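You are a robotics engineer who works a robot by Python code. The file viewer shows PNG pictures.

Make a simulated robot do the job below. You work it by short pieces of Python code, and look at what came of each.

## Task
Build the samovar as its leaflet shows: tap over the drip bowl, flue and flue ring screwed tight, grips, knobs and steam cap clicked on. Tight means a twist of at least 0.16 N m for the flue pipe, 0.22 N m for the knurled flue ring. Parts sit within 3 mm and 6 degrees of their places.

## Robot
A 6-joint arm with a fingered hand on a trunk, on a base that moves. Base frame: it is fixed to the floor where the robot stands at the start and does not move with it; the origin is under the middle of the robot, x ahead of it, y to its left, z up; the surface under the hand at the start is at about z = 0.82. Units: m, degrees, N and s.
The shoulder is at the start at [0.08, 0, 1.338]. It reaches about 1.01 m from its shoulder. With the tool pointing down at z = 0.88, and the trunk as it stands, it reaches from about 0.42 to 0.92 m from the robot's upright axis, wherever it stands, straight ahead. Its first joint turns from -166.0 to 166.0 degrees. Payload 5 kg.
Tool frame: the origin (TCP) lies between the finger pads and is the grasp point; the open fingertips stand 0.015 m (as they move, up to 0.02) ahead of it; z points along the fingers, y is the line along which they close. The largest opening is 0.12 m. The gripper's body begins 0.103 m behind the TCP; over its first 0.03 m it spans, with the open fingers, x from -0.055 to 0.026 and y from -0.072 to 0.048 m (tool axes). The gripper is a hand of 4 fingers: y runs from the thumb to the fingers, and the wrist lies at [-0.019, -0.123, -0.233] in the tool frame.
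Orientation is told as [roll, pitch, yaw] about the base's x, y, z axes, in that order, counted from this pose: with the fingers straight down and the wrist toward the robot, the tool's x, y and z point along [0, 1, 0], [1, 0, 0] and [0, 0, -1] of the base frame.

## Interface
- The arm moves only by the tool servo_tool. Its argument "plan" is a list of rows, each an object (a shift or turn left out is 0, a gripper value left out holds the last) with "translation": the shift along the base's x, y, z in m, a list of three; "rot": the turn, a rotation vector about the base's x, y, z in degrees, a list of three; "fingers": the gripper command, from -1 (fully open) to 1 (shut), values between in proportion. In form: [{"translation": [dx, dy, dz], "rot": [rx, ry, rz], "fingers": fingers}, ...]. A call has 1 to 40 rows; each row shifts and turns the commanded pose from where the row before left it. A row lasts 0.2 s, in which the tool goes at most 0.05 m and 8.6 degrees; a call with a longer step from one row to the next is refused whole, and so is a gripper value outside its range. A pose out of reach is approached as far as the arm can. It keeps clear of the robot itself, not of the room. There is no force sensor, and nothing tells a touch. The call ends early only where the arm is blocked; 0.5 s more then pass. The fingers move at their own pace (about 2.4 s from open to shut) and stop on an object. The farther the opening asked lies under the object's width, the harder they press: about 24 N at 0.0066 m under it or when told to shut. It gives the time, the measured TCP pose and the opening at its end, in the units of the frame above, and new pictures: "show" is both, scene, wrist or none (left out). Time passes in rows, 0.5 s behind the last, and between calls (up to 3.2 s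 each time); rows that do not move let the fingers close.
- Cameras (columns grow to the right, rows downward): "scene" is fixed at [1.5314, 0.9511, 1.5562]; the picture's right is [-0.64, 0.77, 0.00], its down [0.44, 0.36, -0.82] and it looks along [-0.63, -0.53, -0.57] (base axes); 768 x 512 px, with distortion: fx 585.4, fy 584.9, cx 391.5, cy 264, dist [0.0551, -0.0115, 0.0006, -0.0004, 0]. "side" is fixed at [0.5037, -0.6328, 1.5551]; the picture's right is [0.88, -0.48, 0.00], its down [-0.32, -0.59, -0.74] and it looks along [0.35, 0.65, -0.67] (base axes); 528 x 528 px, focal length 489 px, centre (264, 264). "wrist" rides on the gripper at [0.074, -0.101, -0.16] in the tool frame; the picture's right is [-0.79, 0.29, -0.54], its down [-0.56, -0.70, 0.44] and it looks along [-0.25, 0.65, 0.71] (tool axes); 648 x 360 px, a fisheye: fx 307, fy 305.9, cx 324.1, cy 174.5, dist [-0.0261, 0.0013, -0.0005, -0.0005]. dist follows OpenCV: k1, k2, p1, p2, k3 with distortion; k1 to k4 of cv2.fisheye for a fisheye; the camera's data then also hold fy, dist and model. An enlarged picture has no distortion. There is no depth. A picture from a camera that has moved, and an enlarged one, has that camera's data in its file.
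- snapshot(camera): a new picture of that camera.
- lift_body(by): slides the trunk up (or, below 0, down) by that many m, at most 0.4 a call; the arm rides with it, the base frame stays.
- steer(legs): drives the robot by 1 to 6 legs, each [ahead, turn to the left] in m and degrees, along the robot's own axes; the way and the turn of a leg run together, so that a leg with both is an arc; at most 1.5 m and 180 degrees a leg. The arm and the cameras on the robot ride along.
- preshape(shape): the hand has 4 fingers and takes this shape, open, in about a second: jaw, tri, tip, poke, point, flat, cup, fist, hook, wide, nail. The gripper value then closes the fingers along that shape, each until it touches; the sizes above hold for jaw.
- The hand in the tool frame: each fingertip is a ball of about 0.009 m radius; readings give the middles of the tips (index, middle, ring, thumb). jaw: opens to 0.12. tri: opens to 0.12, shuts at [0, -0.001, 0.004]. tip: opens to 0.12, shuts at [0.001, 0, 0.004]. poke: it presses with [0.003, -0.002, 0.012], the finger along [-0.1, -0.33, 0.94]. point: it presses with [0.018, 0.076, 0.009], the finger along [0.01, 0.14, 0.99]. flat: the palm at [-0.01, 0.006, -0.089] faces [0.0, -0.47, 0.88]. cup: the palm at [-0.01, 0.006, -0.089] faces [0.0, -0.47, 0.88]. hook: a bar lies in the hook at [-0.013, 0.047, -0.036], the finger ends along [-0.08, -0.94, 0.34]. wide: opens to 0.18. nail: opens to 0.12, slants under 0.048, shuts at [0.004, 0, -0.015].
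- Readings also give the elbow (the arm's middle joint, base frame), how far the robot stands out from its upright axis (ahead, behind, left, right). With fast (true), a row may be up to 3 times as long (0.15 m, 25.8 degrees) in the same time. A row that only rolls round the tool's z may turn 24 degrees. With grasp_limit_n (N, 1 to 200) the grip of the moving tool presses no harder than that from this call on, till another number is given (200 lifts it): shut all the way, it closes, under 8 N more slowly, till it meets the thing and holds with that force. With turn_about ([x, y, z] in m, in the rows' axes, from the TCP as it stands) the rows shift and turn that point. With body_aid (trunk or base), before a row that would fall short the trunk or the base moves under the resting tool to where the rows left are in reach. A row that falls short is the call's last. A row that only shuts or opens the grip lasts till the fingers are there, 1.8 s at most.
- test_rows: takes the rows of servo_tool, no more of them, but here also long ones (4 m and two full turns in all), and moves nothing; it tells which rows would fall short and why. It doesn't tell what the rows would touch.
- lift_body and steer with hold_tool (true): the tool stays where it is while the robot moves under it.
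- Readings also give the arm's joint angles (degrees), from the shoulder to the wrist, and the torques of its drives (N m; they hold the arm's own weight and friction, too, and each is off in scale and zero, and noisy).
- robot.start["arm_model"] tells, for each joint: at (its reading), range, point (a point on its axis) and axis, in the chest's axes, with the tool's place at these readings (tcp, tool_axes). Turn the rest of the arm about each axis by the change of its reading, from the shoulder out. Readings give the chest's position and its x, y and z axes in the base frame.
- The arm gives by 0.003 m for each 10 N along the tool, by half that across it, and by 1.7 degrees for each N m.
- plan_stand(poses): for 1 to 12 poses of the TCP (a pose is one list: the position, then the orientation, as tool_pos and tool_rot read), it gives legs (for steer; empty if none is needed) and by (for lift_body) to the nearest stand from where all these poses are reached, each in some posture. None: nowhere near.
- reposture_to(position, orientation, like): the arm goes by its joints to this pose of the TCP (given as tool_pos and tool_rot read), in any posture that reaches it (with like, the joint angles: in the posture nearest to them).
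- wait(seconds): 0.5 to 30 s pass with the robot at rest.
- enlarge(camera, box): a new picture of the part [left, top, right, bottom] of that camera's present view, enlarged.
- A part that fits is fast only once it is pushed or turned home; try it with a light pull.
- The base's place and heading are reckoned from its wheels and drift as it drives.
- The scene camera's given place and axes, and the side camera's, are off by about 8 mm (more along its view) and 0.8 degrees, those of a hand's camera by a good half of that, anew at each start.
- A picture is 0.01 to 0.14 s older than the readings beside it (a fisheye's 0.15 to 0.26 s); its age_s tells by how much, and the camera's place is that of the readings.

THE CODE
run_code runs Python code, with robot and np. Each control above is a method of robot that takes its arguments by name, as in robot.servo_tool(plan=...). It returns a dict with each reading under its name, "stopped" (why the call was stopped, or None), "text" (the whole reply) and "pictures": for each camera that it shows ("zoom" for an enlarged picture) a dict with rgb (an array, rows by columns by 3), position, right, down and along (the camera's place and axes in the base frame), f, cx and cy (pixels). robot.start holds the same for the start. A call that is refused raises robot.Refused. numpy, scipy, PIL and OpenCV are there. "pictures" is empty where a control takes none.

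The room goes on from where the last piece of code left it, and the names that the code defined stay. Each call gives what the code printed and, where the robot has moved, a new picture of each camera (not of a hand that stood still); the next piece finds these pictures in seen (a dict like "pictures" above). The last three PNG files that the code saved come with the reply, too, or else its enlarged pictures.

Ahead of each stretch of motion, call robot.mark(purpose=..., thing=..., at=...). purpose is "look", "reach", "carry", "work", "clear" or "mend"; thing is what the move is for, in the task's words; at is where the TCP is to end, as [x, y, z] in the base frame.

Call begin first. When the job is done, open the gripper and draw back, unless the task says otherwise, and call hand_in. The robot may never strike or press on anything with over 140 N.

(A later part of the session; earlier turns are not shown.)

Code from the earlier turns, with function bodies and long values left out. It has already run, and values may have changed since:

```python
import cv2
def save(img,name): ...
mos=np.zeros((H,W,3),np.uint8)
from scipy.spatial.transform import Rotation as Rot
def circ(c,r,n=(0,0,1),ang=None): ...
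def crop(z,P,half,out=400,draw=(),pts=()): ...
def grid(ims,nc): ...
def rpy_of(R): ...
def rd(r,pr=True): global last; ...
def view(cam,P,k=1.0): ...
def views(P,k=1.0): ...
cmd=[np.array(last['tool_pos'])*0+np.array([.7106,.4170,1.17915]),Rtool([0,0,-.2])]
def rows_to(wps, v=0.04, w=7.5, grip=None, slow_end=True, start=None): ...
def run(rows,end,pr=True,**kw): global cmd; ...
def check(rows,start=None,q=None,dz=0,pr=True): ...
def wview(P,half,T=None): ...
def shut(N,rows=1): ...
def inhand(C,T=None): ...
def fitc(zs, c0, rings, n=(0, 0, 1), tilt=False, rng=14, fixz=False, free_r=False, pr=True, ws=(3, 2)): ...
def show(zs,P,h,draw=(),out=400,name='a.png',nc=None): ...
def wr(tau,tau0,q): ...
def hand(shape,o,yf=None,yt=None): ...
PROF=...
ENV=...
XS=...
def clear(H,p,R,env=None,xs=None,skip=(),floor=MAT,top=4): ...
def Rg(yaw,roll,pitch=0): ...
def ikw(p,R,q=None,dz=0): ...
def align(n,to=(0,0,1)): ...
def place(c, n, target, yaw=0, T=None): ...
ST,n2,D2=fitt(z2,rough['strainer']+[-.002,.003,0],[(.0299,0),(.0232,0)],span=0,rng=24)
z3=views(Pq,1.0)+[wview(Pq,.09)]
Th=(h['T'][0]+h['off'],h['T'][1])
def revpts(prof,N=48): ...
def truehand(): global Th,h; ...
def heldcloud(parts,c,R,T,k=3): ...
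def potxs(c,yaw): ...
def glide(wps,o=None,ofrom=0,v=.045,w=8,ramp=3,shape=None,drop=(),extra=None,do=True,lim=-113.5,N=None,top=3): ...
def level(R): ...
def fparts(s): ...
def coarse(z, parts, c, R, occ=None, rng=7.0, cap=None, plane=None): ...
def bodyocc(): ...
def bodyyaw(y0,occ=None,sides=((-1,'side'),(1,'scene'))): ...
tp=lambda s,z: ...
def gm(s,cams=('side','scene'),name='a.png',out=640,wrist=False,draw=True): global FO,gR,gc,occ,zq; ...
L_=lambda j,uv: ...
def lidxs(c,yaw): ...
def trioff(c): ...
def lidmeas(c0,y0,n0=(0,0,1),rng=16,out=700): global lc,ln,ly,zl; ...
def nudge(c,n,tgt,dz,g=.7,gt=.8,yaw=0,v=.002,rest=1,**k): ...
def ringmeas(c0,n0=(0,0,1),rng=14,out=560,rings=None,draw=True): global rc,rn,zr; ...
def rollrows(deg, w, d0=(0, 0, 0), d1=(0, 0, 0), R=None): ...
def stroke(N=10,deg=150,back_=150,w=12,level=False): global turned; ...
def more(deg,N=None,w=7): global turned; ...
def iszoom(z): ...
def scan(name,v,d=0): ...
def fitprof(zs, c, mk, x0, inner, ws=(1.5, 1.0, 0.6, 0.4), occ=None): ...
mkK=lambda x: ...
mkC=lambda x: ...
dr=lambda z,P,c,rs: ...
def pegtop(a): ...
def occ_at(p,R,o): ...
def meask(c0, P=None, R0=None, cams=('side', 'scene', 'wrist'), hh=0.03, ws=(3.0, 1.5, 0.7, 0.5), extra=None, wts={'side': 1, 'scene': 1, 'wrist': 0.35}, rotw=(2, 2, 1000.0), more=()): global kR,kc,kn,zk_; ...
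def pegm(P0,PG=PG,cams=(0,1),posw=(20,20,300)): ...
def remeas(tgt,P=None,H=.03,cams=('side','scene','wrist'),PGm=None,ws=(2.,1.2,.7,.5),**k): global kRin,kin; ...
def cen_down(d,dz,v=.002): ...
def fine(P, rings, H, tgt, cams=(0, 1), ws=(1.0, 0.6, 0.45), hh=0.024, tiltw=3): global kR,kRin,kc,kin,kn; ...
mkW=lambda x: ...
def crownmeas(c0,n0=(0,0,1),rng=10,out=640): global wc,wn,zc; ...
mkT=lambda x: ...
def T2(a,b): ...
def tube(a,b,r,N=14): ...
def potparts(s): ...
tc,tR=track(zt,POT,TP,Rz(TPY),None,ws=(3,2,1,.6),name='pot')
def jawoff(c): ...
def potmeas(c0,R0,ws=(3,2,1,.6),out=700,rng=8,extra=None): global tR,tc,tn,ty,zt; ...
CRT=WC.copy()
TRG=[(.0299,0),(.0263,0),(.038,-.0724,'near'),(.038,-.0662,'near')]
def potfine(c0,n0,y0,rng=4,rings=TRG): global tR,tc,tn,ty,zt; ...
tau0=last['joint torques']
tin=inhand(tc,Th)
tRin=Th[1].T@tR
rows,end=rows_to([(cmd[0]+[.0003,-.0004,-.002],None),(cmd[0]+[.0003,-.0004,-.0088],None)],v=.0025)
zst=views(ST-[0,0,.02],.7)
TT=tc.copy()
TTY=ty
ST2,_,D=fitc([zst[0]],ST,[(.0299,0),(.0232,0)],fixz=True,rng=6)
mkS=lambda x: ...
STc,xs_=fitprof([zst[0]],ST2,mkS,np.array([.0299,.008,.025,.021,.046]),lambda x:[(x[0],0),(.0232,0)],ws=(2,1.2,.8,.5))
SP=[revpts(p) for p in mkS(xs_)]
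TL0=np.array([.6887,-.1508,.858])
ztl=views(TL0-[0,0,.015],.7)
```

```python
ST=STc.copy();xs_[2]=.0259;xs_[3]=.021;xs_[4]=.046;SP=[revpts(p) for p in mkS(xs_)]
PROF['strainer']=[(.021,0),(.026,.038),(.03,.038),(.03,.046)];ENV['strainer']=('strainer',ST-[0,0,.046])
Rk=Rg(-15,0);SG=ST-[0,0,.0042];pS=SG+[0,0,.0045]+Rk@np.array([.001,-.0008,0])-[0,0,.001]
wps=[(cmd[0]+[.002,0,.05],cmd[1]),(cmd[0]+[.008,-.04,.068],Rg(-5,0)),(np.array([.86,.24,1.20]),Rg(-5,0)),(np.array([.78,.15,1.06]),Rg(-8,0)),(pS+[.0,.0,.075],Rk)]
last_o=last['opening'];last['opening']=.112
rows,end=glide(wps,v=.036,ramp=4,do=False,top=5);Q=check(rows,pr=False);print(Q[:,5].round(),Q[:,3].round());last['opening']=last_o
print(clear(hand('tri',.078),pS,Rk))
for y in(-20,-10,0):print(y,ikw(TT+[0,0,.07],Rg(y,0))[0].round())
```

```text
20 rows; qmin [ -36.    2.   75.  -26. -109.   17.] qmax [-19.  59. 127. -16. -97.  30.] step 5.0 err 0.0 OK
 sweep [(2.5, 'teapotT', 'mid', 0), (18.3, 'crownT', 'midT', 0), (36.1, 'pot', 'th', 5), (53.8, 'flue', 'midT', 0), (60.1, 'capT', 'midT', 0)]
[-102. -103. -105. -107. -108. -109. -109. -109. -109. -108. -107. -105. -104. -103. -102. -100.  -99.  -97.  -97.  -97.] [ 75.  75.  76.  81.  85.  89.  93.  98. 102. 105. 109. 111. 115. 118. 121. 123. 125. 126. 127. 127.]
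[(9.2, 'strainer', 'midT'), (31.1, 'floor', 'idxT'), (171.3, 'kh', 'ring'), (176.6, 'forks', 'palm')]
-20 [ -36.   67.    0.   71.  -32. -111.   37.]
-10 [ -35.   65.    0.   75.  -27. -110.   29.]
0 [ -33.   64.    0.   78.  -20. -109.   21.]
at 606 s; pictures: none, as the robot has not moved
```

```python
robot.mark(purpose='clear',thing='teapot',at=[float(x) for x in cmd[0]+[0,0,.05]])
run([{'translation':[.001,0,.002],'fingers':-1.0},{'fingers':-1.0},{}],[cmd[0]+[.001,0,.002],cmd[1]],pr=False);print(last['opening'],last['fingertips'])
ih,tw=jawoff(TT-[0,0,.041])
potfine(TT,np.array([0,0,1.]),84,rings=TRG[:2]+[(.038,-.0662,'near')])
```

```text
meas-cmd mm [ 1.9 -2.2  0.9] deg [ 0.13 -0.11 -0.62] 
0.1126 [[0.0083, 0.0629, 0.0062], [-0.0143, 0.0661, 0.0049], [-0.0352, 0.0654, 0.0014], [-0.0003, -0.0627, 0.0033]]
 part in tool mm [-8.   1.6  0.6] heights [-6.5 -4.4 -0.2 -2.6] radii [63.3 64.8 69.3 64.8] hand off [-2.   1.9  0.9] 2
 fit [0.8548 0.3562 1.2065] tilt deg [-0.04  0.13] r [0.0299 0.0263 0.038 ] inl [232, 150]
  yaw by spout 84.2 0.0 base - crown top [-0.  -0.4 -5.4]
at 607 s; pictures: scene, wrist, side, a.png
```

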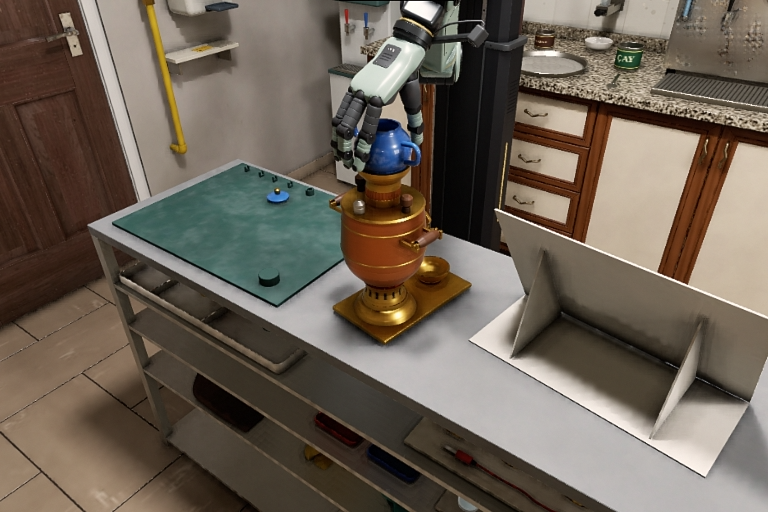

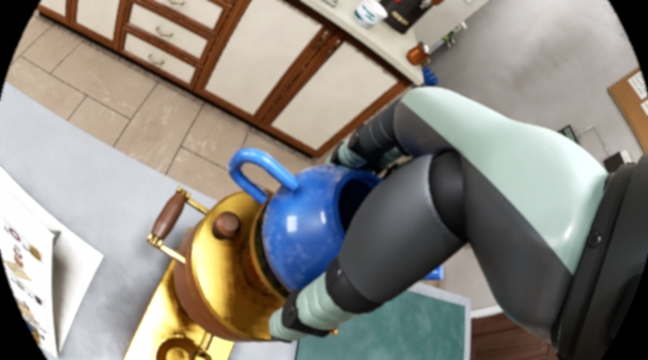

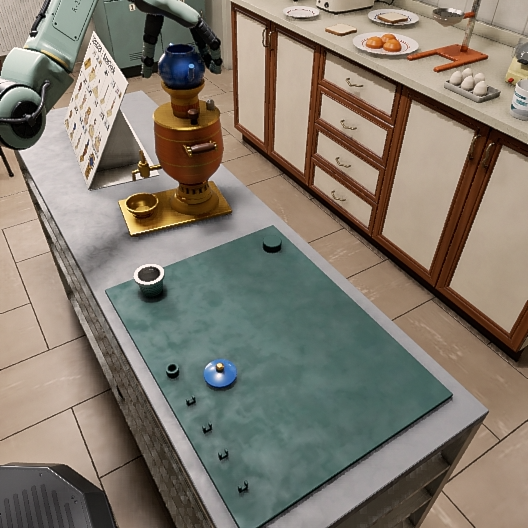

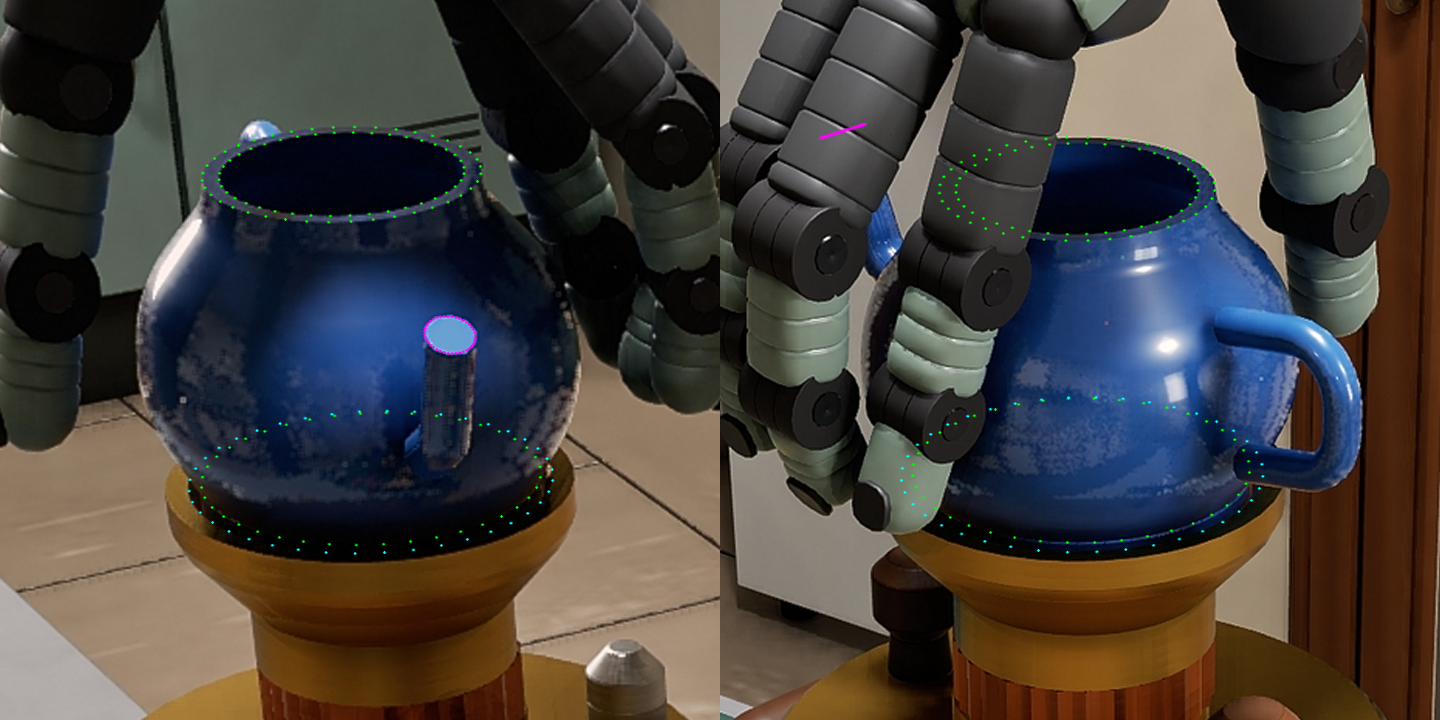

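```python
TT=tc.copy();ENV['teapotT']=('teapot',TT-[0,0,.0724])
wps=[(cmd[0]+[.003,0,.05],cmd[1]),(cmd[0]+[.008,-.04,.068],Rg(-5,0)),(np.array([.86,.24,1.20]),Rg(-5,0)),(np.array([.78,.15,1.06]),Rg(-8,0)),(pS+[.0,.0,.075],Rk)]
robot.mark(purpose='reach',thing='strainer',at=[float(x) for x in pS])
glide(wps,v=.036,ramp=4)
rd(robot.preshape(shape='tri'),False)
glide([(pS+[0,0,.018],Rk)],o=.078,v=.012,ramp=3)
d,tw=trioff(SG)
zs=[view('side',ST,1.),wview(ST,.06,Th)];show(zs,ST,.06,draw=[circ(ST,.0299,np.array([0,0,1.]))[::3],tw[[0,1,3]]],out=640)
```

```text
20 rows; qmin [ -35.    2.   75.  -26. -109.   17.] qmax [-19.  60. 127. -16. -97.  30.] step 5.0 err 0.0 OK
 sweep [(4.6, 'teapotT', 'mid', 0), (20.7, 'crownT', 'midT', 0), (36.1, 'pot', 'th', 5)]
 meas-cmd mm [-1.1 -0.6  2.1] deg [-0.15 -0.17 -0.3 ] 
 open 0.1189 [[0.008, 0.0681, 0.0038], [-0.0141, 0.0694, 0.0047], [-0.0356, 0.0702, 0.0012], [-0.0001, -0.0694, 0.0023]]
8 rows; qmin [-21.  -2. 120. -21. -96.  28.] qmax [-21.   2. 126. -21. -87.  31.] step 2.0 err 0.0 OK
 sweep [(31.3, 'strainer', 'midT', 7), (49.1, 'floor', 'idxT', 7), (165.2, 'forks', 'idx', 0)]
 sweep [(13.3, 'strainer', 'midT', 7), (49.1, 'floor', 'idxT', 7), (165.3, 'forks', 'idx', 0)]
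 meas-cmd mm [-0.3 -0.7  0.6] deg [ 0.04 -0.22 -0.4 ] 
 open 0.0785 [[0.0111, 0.0475, 0.0047], [-0.0108, 0.0481, 0.005], [-0.0325, -0.0079, -0.0642], [-0.0004, -0.0486, 0.004]]
 tips mid-part mm [-2.1  0.1 17.7] tool axes [ -0.4  -2.  -17.7] heights [17.6 17.2 17.9] hand off [-0.9 -0.3  0. ] 2
at 615 s; pictures: scene, wrist, side, a.png
```

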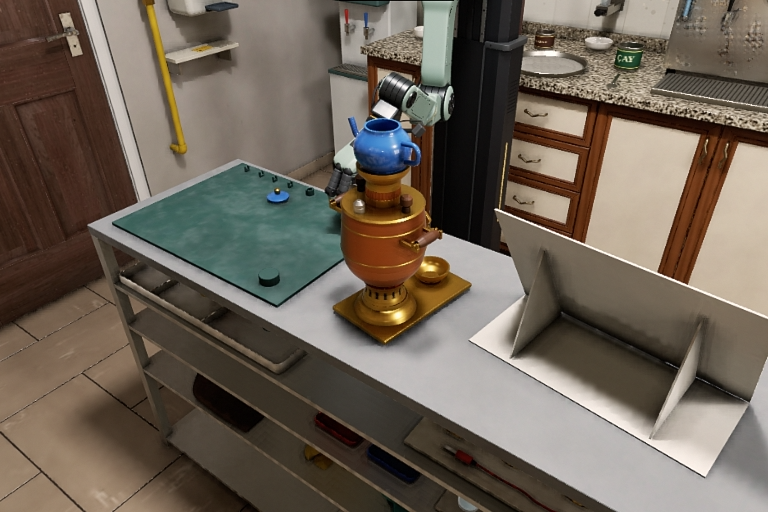

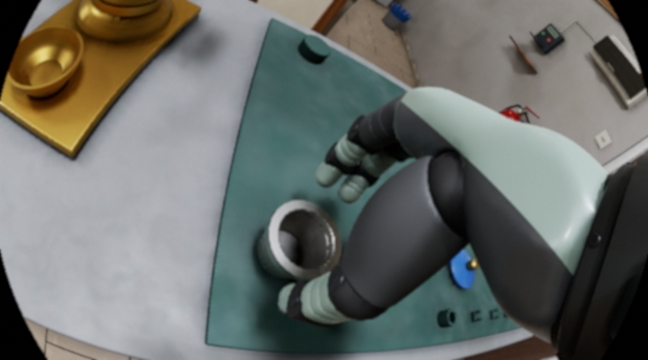

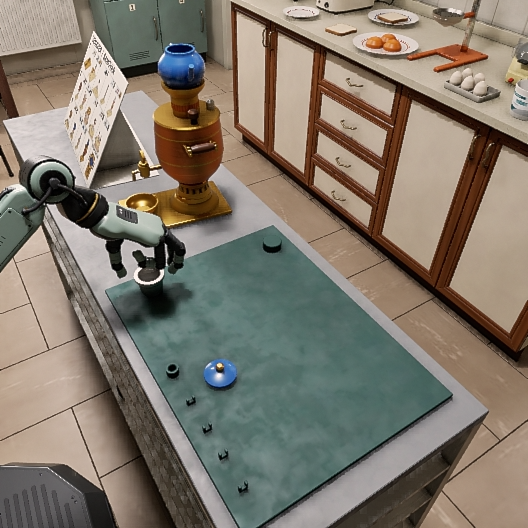

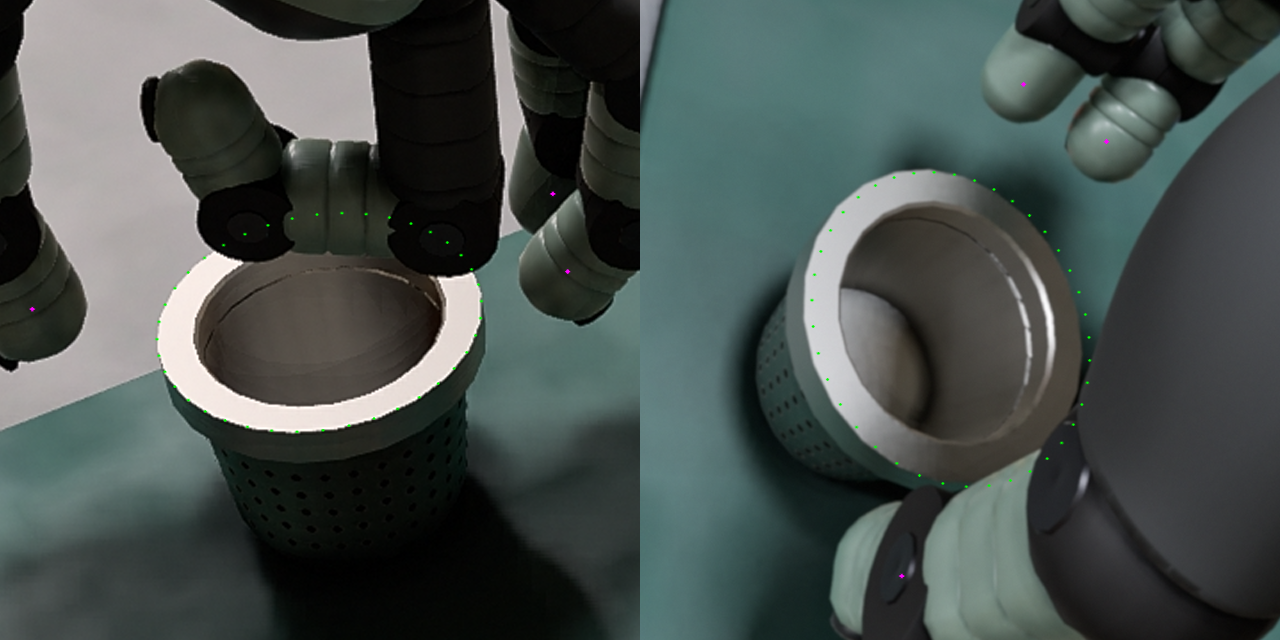

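```python
dd=cmd[1]@np.array([.001,.001,0])+[0,0,-.018]
rows,end=rows_to([(cmd[0]+dd,None)],v=.008);run(rows,end,pr=False)
d,tw=trioff(SG)
assert -.0015<d[2]<.0012 and np.hypot(*d[:2])<.0035
shut(8);assert .048<last['opening']<.062
robot.mark(purpose='carry',thing='strainer',at=[float(x) for x in TT+[0,0,.008]])
rows,end=rows_to([(cmd[0]+[0,0,.02],None)],v=.008);run(rows+[{}],end,pr=False);print(last['opening'],last['fingertips'])
meask(ST+[0,0,.02],P=SP,cams=('side','wrist'),wts={'side':1,'wrist':1},hh=.055,ws=(3,1.5,.7,.5))
```

```text
meas-cmd mm [ 0.2 -0.6  2.7] deg [ 0.02 -0.32 -0.4 ] 
 tips mid-part mm [-1.   1.4  1.6] tool axes [ 1.1 -1.3 -1.6] heights [1.8 1.5 1.7] hand off [-1.1 -0.2  0.1] 2
Traceback (most recent call last):
  File "code273", line 4, in <module>
    assert -.0015<d[2]<.0012 and np.hypot(*d[:2])<.0035
           ^^^^^^^^^^^^^^^^^^^^^^^^^^^^^^^^^^^^^^^^^^^^
AssertionError
at 616 s; pictures: scene, wrist, side, 1391_zoom.png, 1392_zoom.png
```

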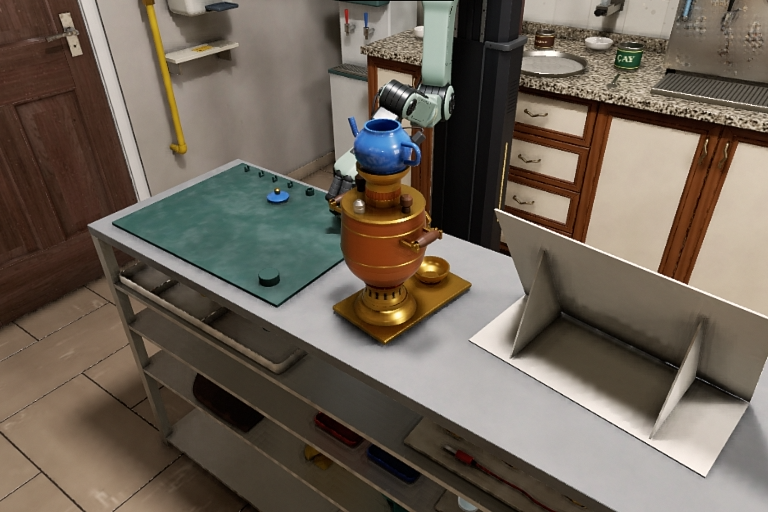

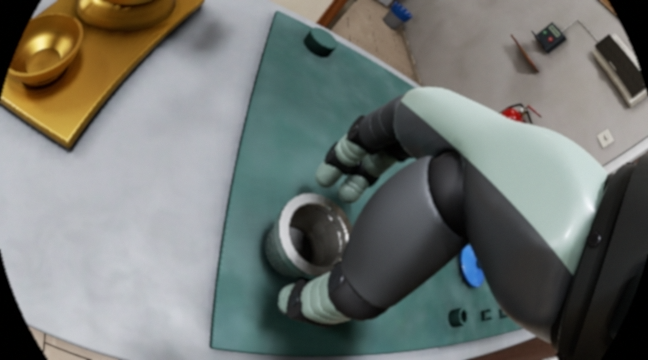

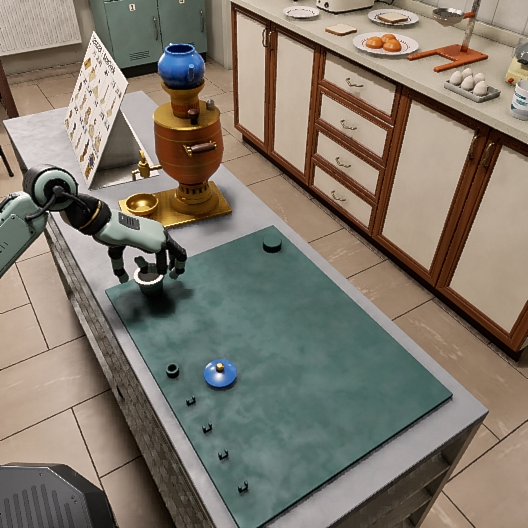

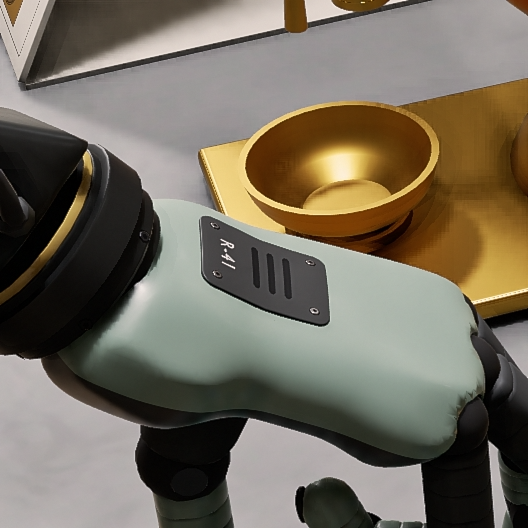

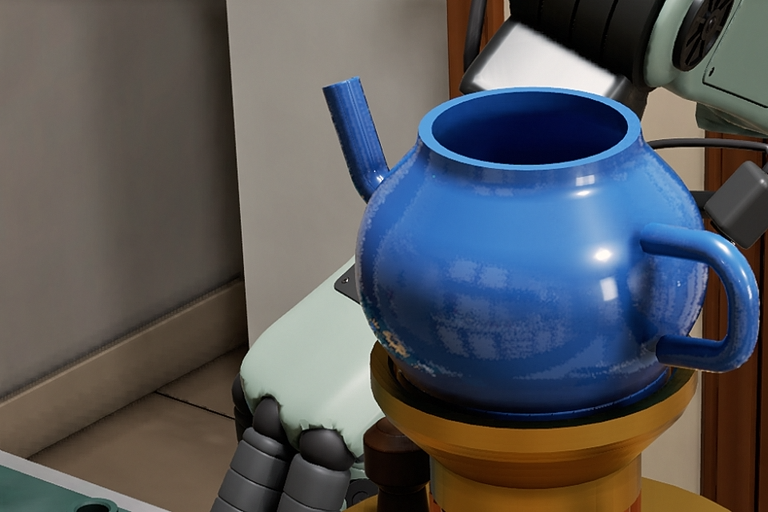

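```python
zs=[view('side',ST,1.),wview(ST,.05,Th)]
c_,_,D=fitc(zs,ST,[(.0299,0),(.0232,0)],rng=8,ws=(3,2));print('strainer as seen, minus known',np.round((c_-ST)*1e3,1),'in hand',np.round(inhand(c_,Th)*1e3,1))
show(zs,ST,.06,draw=[np.vstack(D),tw[[0,1,3]]],out=640)
```

```text
fit [0.6549 0.1079 0.8741] tilt deg [-0. -0.] r [0.0299 0.0232] inl [95, 96]
strainer as seen, minus known [ 0.6  1.4 -1.2] in hand [0.6 0.5 3.2]
at 616 s; pictures: a.png
```

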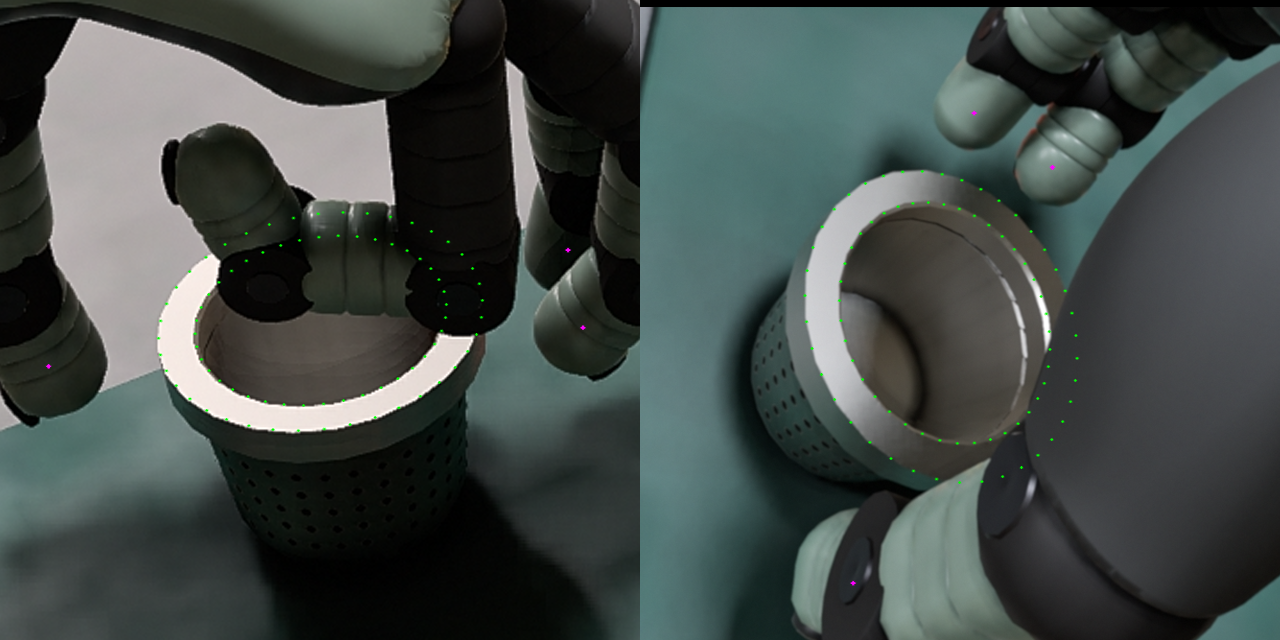

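```python
rows,end=rows_to([(cmd[0]+[0,0,-.0027],None)],v=.003);run(rows+[{'fingers':1.0}],end,pr=False,grasp_limit_n=8);print(last['opening'],last['fingertips']);assert .048<last['opening']<.062
robot.mark(purpose='carry',thing='strainer',at=[float(x) for x in TT+[0,0,.008]])
rows,end=rows_to([(cmd[0]+[0,0,.02],None)],v=.008);run(rows+[{}],end,pr=False);print(last['opening'],last['fingertips'])
meask(ST+[0,0,.02],P=SP,cams=('side','wrist'),wts={'side':1,'wrist':1},hh=.055,ws=(3,1.5,.7,.5))
```

```text
meas-cmd mm [-0.4 -1.2  1.7] deg [ 0.02 -0.32 -0.4 ] 
0.0518 [[0.0105, 0.034, 0.0042], [-0.0107, 0.0342, 0.0054], [-0.0327, -0.0081, -0.0721], [-0.0004, -0.0383, 0.0029]]
 meas-cmd mm [ 0.1 -1.   2.6] deg [ 0.11 -0.34 -0.4 ] 
0.0518 [[0.0105, 0.034, 0.0042], [-0.0107, 0.0342, 0.0054], [-0.034, -0.005, -0.078], [-0.0004, -0.0383, 0.0029]]
  part [0.6524 0.1057 0.8973] tilt [-1.15 -3.33] yaw -0.03 inl [(144, 196), (92, 125)]
  in hand [-2.  -1.3 -2.5] axis in hand [-3.3  0.1] open 0.0518
at 619 s; pictures: scene, wrist, side, a.png
```

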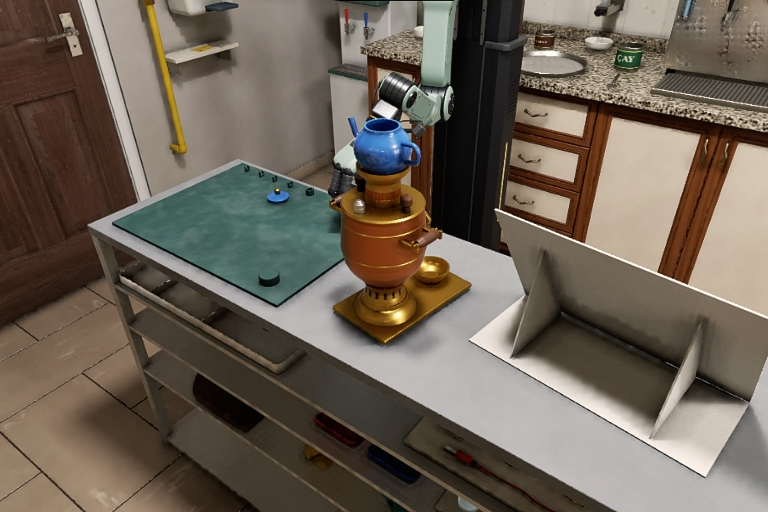

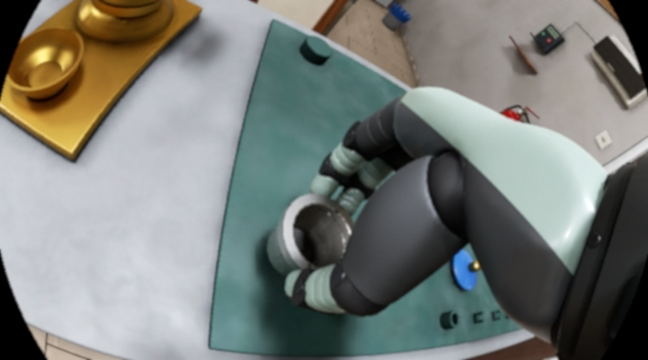

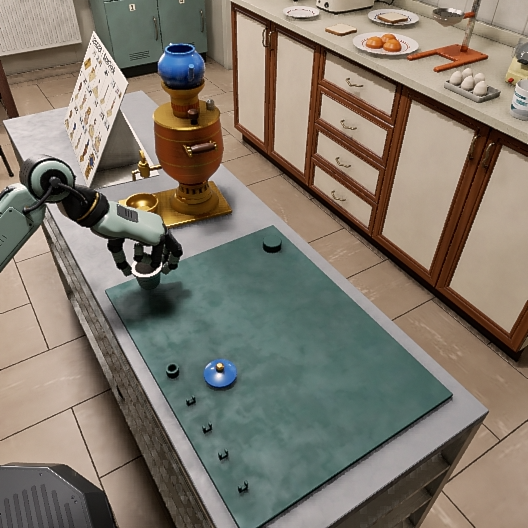

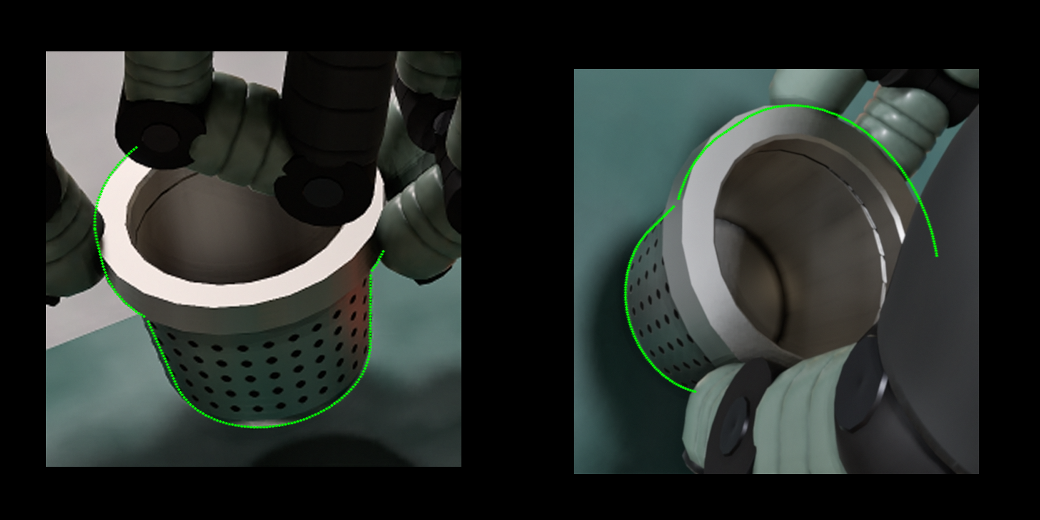

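```python
mkS=lambda x:[[(.0299,0),(.0299,-.008)],[(.0260,-.008),(.0219,-.042),(.018,-.046)]];SP=[revpts(p) for p in mkS(0)]
SRG=[(.0299,0),(.0232,0),(.0299,-.008,'near')]
zs=[view('side',ST+[0,0,.01],.9),wview(ST+[0,0,.02],.05,Th)]
sc_,sn,D=fitc(zs,ST+[0,0,.02],SRG,tilt=True,rng=8,ws=(3,2));sin_=inhand(sc_,Th);print(np.round(sin_*1e3,1))
show(zs,sc_-[0,0,.012],.05,draw=[np.vstack(D)],out=640)
ENV.pop('strainer',None);held=heldcloud(SP,sc_,np.eye(3),Th)
p1,R1=place(sc_,np.array([0,0,1.]),TT+[0,.001,.046+.005],yaw=5,T=(Th[0],cmd[1]));print(p1,rpy_of(R1))
wps=[(cmd[0]+[.005,.0,.04],cmd[1]),(np.array([.80,.14,1.07]),Rg(-8,0)),(np.array([.885,.225,1.25]),Rg(-5,0)),(p1+[.008,-.035,.016],R1),(p1+[0,0,.012],R1),(p1,R1)]
rows,end=glide(wps,v=.032,ramp=5,extra=held,do=False,top=5);Q=check(rows,pr=False);print(Q[:,5].round(),Q[:,3].round())
```

```text
fit [0.6527 0.1072 0.8962] tilt deg [-1.3  -1.75] r [0.0299 0.0232 0.0299] inl [161, 102]
[-0.4 -1.5 -1.4]
[0.8564 0.3573 1.2561] [  0.   0. -10.]
24 rows; qmin [ -35.   -1.   75.  -27. -111.   16.] qmax [-17.  64. 123. -15. -88.  31.] step 4.0 err 0.0 OK
 sweep [(4.9, 'teapotT', 'held', 23), (9.0, 'pot', 'held', 17), (19.7, 'floor', 'held', 0), (71.9, 'crownT', 'held', 23), (72.2, 'forks', 'held', 10)]
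[ -88.  -90.  -93.  -96.  -98. -100. -102. -103. -104. -106. -107. -109. -110. -110. -111. -111. -111. -111. -111. -110. -109. -109. -109. -109.] [120. 122. 123. 123. 121. 119. 117. 114. 111. 108. 106. 103. 100.  96.  92.  88.  85.  83.  80.  77.  76.  75.  75.  75.]
at 619 s; pictures: a.png
```

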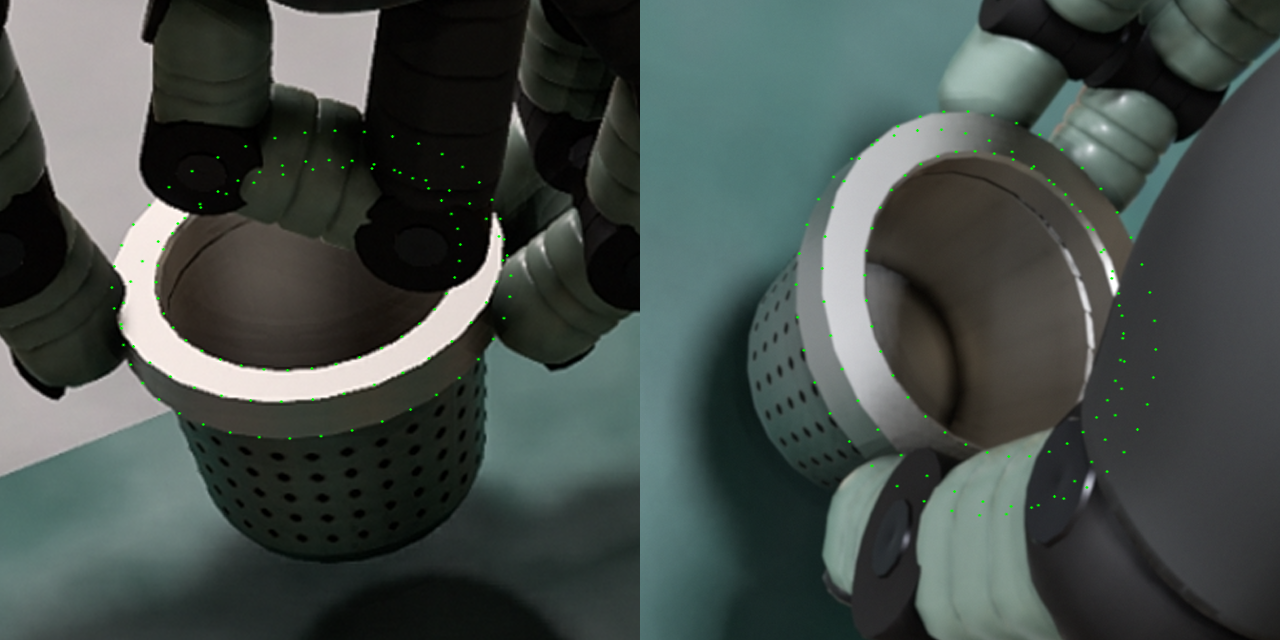

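```python
n_=sn*[.7,.7,1];n_/=np.linalg.norm(n_);snin=Th[1].T@sn
p1,R1=place(sc_,n_,TT+[0,.001,.046+.0],yaw=5,T=(Th[0],cmd[1]))
wps=[(cmd[0]+[.005,.0,.04],cmd[1]),(np.array([.805,.14,1.07]),Rg(-8,0)),(np.array([.895,.22,1.258]),Rg(-5,0)),(p1+[.008,-.035,.023],R1),(p1+[0,0,.017],R1),(p1,R1)]
rows,end=glide(wps,v=.032,ramp=5,extra=held,do=False,top=5);Q=check(rows,pr=False);assert Q[:,5].min()>-112.5
glide(wps,v=.032,ramp=5,extra=held)
def strmeas(rng=8):
    global sc_,sn,sin_,snin,zs
    truehand();c0=Th[0]+Th[1]@sin_;zs=views(c0-[0,0,.025],1.);sc_,sn,D=fitc(zs,c0,SRG,n=Th[1]@snin,tilt=True,rng=rng,ws=(3,2));sin_=inhand(sc_,Th);snin=Th[1].T@sn
    print('  in hand',np.round(sin_*1e3,1),'flange underside - rim',np.round((sc_-sn*.008-TT)*1e3,1),'at mouth',np.round((sc_-sn*(sc_[2]-TT[2])-TT)*1e3,1),last['opening'],last['joint torques'])
    show(zs,sc_-[0,0,.025],.06,draw=[np.vstack(D),circ(TT,.0299,np.array([0,0,1.]))[::3]],out=680)
strmeas()
```

```text
25 rows; qmin [ -35.   -1.   74.  -27. -111.   15.] qmax [-17.  65. 123. -15. -88.  31.] step 4.0 err 0.0 OK
 sweep [(-0.5, 'teapotT', 'held', 24), (15.6, 'pot', 'held', 18), (19.7, 'floor', 'held', 0), (66.5, 'crownT', 'held', 24), (73.7, 'forks', 'held', 10)]
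25 rows; qmin [ -35.   -1.   74.  -27. -111.   15.] qmax [-17.  65. 123. -15. -88.  31.] step 4.0 err 0.0 OK
 sweep [(-0.5, 'teapotT', 'held', 24), (15.6, 'pot', 'held', 18), (19.7, 'floor', 'held', 0)]
 meas-cmd mm [-1.3 -1.1  2.9] deg [ 0.21 -0.1  -0.3 ] 
 open 0.0523 [[0.0105, 0.034, 0.0042], [-0.0107, 0.0342, 0.0054], [-0.034, -0.005, -0.078], [-0.0004, -0.0383, 0.0029]]
 fit [0.8521 0.3562 1.2539] tilt deg [0.67 0.13] r [0.0299 0.0232 0.0299] inl [251, 190]
  in hand [-0.6 -2.9  0.1] flange underside - rim [-2.8 -0.  39.4] at mouth [-3.3 -0.1  0. ] 0.0523 [-0.25, 41.33, 1.03, 7.35, -0.67, 1.03, 0.04]
at 624 s; pictures: scene, wrist, side, a.png
```

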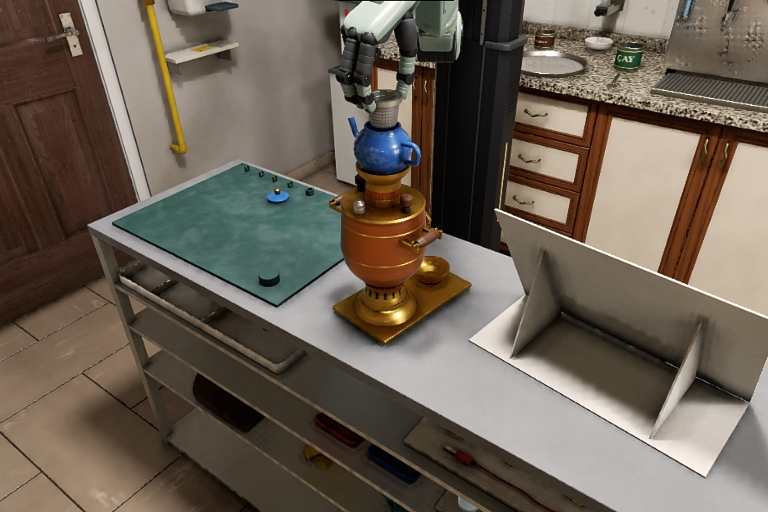

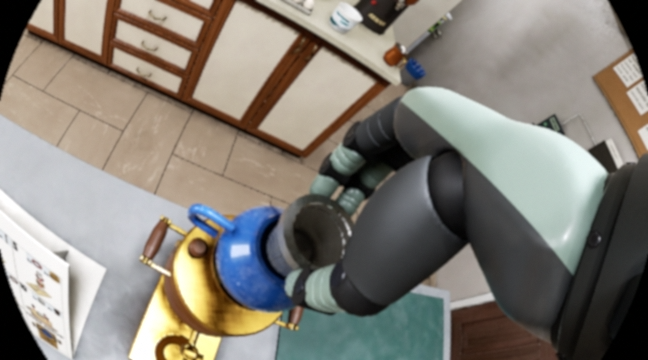

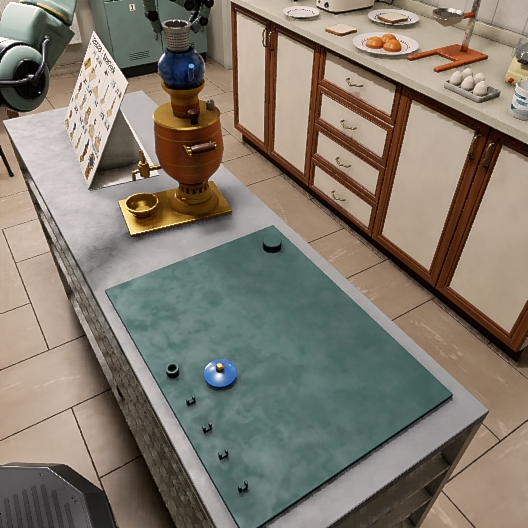

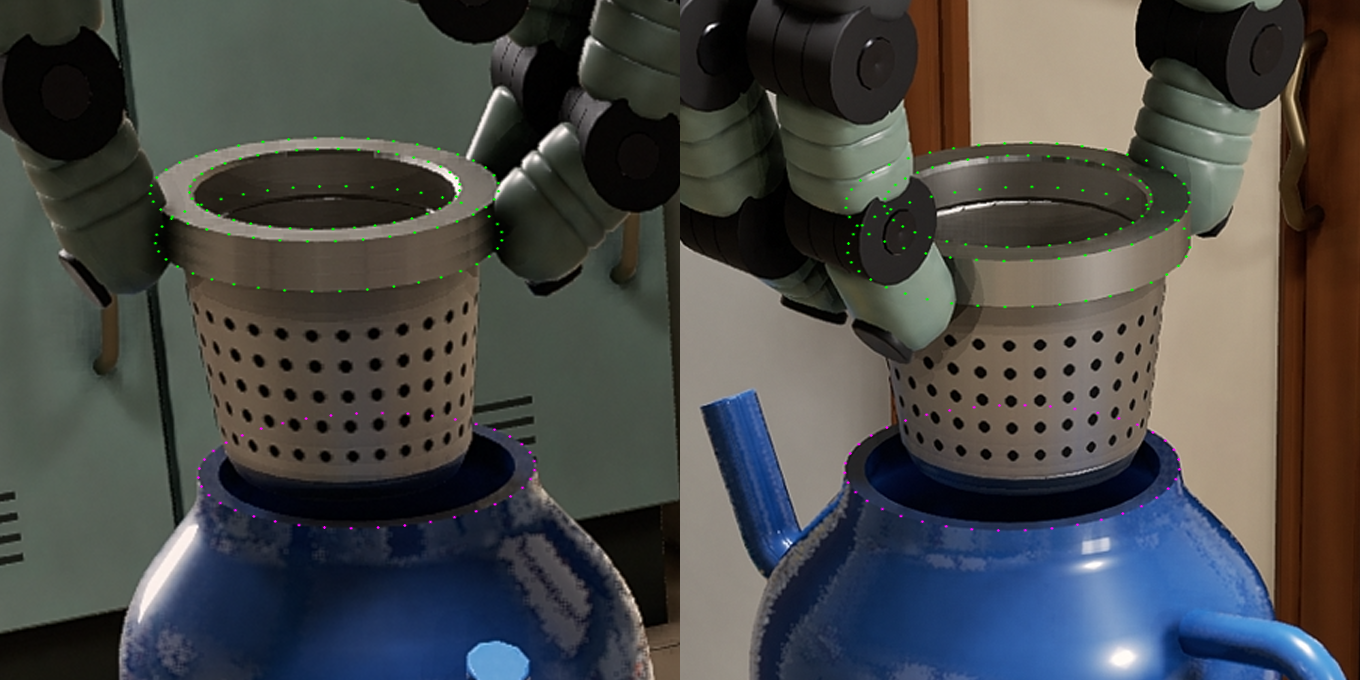

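```python
tau0=last['joint torques']
A=Rot.from_rotvec(.7*Rot.from_matrix(align(sn)).as_rotvec()).as_matrix()
rows,end=rows_to([(cmd[0]+[.0022,0,-.006],A@cmd[1]),(cmd[0]+[.0022,0,-.033],None)],v=.008);run(rows+[{}],end,pr=False)
strmeas(5)
```

```text
meas-cmd mm [0.  0.8 1.7] deg [ 0.26  0.04 -0.39] 
 fit [0.8555 0.3573 1.2195] tilt deg [ 0.26 -0.47] r [0.0299 0.0232 0.0299] inl [260, 185]
  in hand [-1.8 -2.5 -0.6] flange underside - rim [0.6 1.2 5. ] at mouth [0.6 1.3 0. ] 0.0523 [-0.66, 41.23, 0.75, 8.08, -0.62, 1.16, 0.17]
at 626 s; pictures: scene, wrist, side, a.png
```

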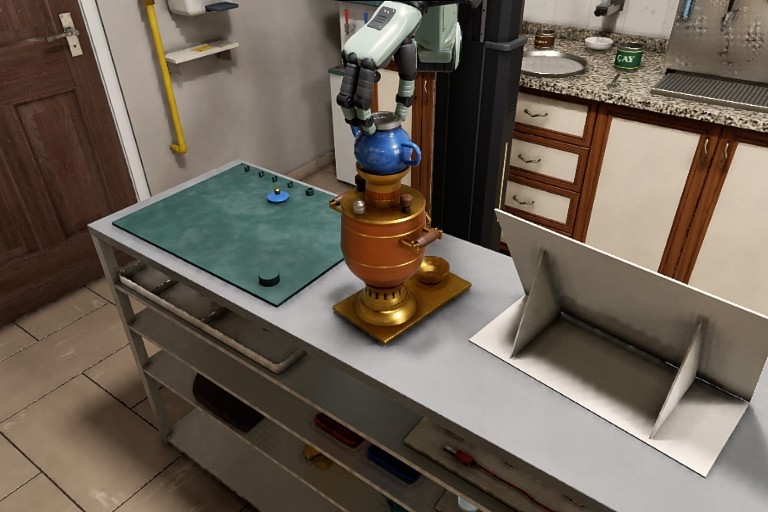

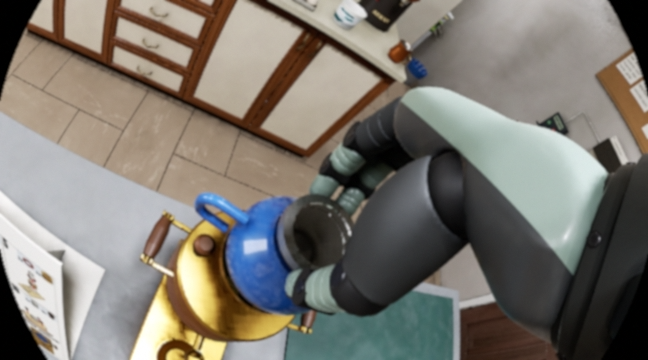

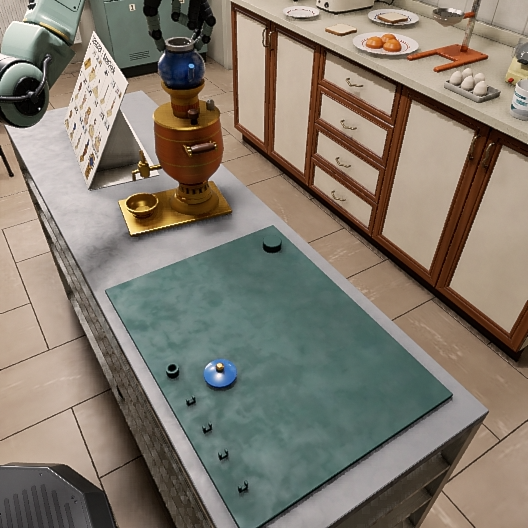

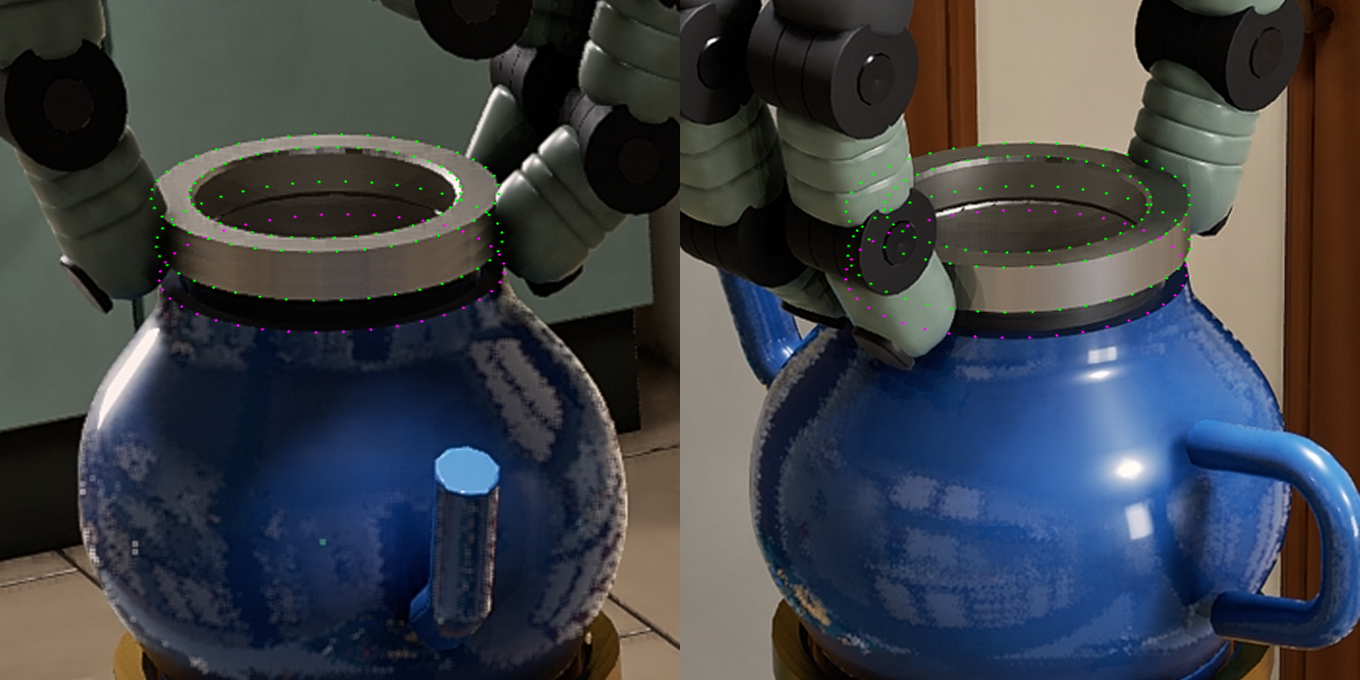

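```python
rows,end=rows_to([(cmd[0]+[-.0005,-.0011,-.001],None),(cmd[0]+[-.0005,-.0011,-.0064],None)],v=.002);run(rows+[{}],end,pr=False)
strmeas(4);print(np.round(wr(last['joint torques'],tau0,last['joint angles'])[0],1))
mkL=lambda x:[[(x[0],0),(x[1],-x[2]),(x[1],-x[3]),(x[4],-x[5])],[(x[4],-x[5]),(x[6],-x[7]),(x[6],-x[8])]]
TL,xl=fitprof(ztl,np.array([.6887,-.1508,.8585]),mkL,np.array([.004,.0075,.003,.011,.0055,.015,.029,.0205,.0235]),lambda x:[(x[0],0),(x[1],-x[2]),(x[6],-x[7])],ws=(2.5,1.5,1,.6,.4))
LP=[revpts(p) for p in mkL(xl)]
save(grid([crop(z,TL-[0,0,.015],.04,680,draw=dr(z,LP,TL,[(xl[0],0),(xl[1],-xl[2]),(xl[6],-xl[7])])) for z in ztl],2),'b.png')
```

```text
meas-cmd mm [-0.6  0.1  0.5] deg [ 0.34 -0.08 -0.39] 
 fit [0.8545 0.3554 1.2144] tilt deg [-0.02 -0.02] r [0.0299 0.0232 0.0299] inl [251, 177]
  in hand [-1.3 -2.3 -1.1] flange underside - rim [-0.4 -0.8 -0.1] at mouth [-0.4 -0.8  0. ] 0.052 [0.26, 37.59, 0.82, 6.32, -0.79, 0.74, 0.05]
[ 0.2 -0.7 -4.6 -0.  -0.3 -0.1]
[ 0.6888 -0.1515  0.86  ] [ 4.22  7.43  2.95 11.    5.5  15.   28.81 21.73 24.83] 1190 1305
at 627 s; pictures: scene, wrist, side, a.png, b.png
```

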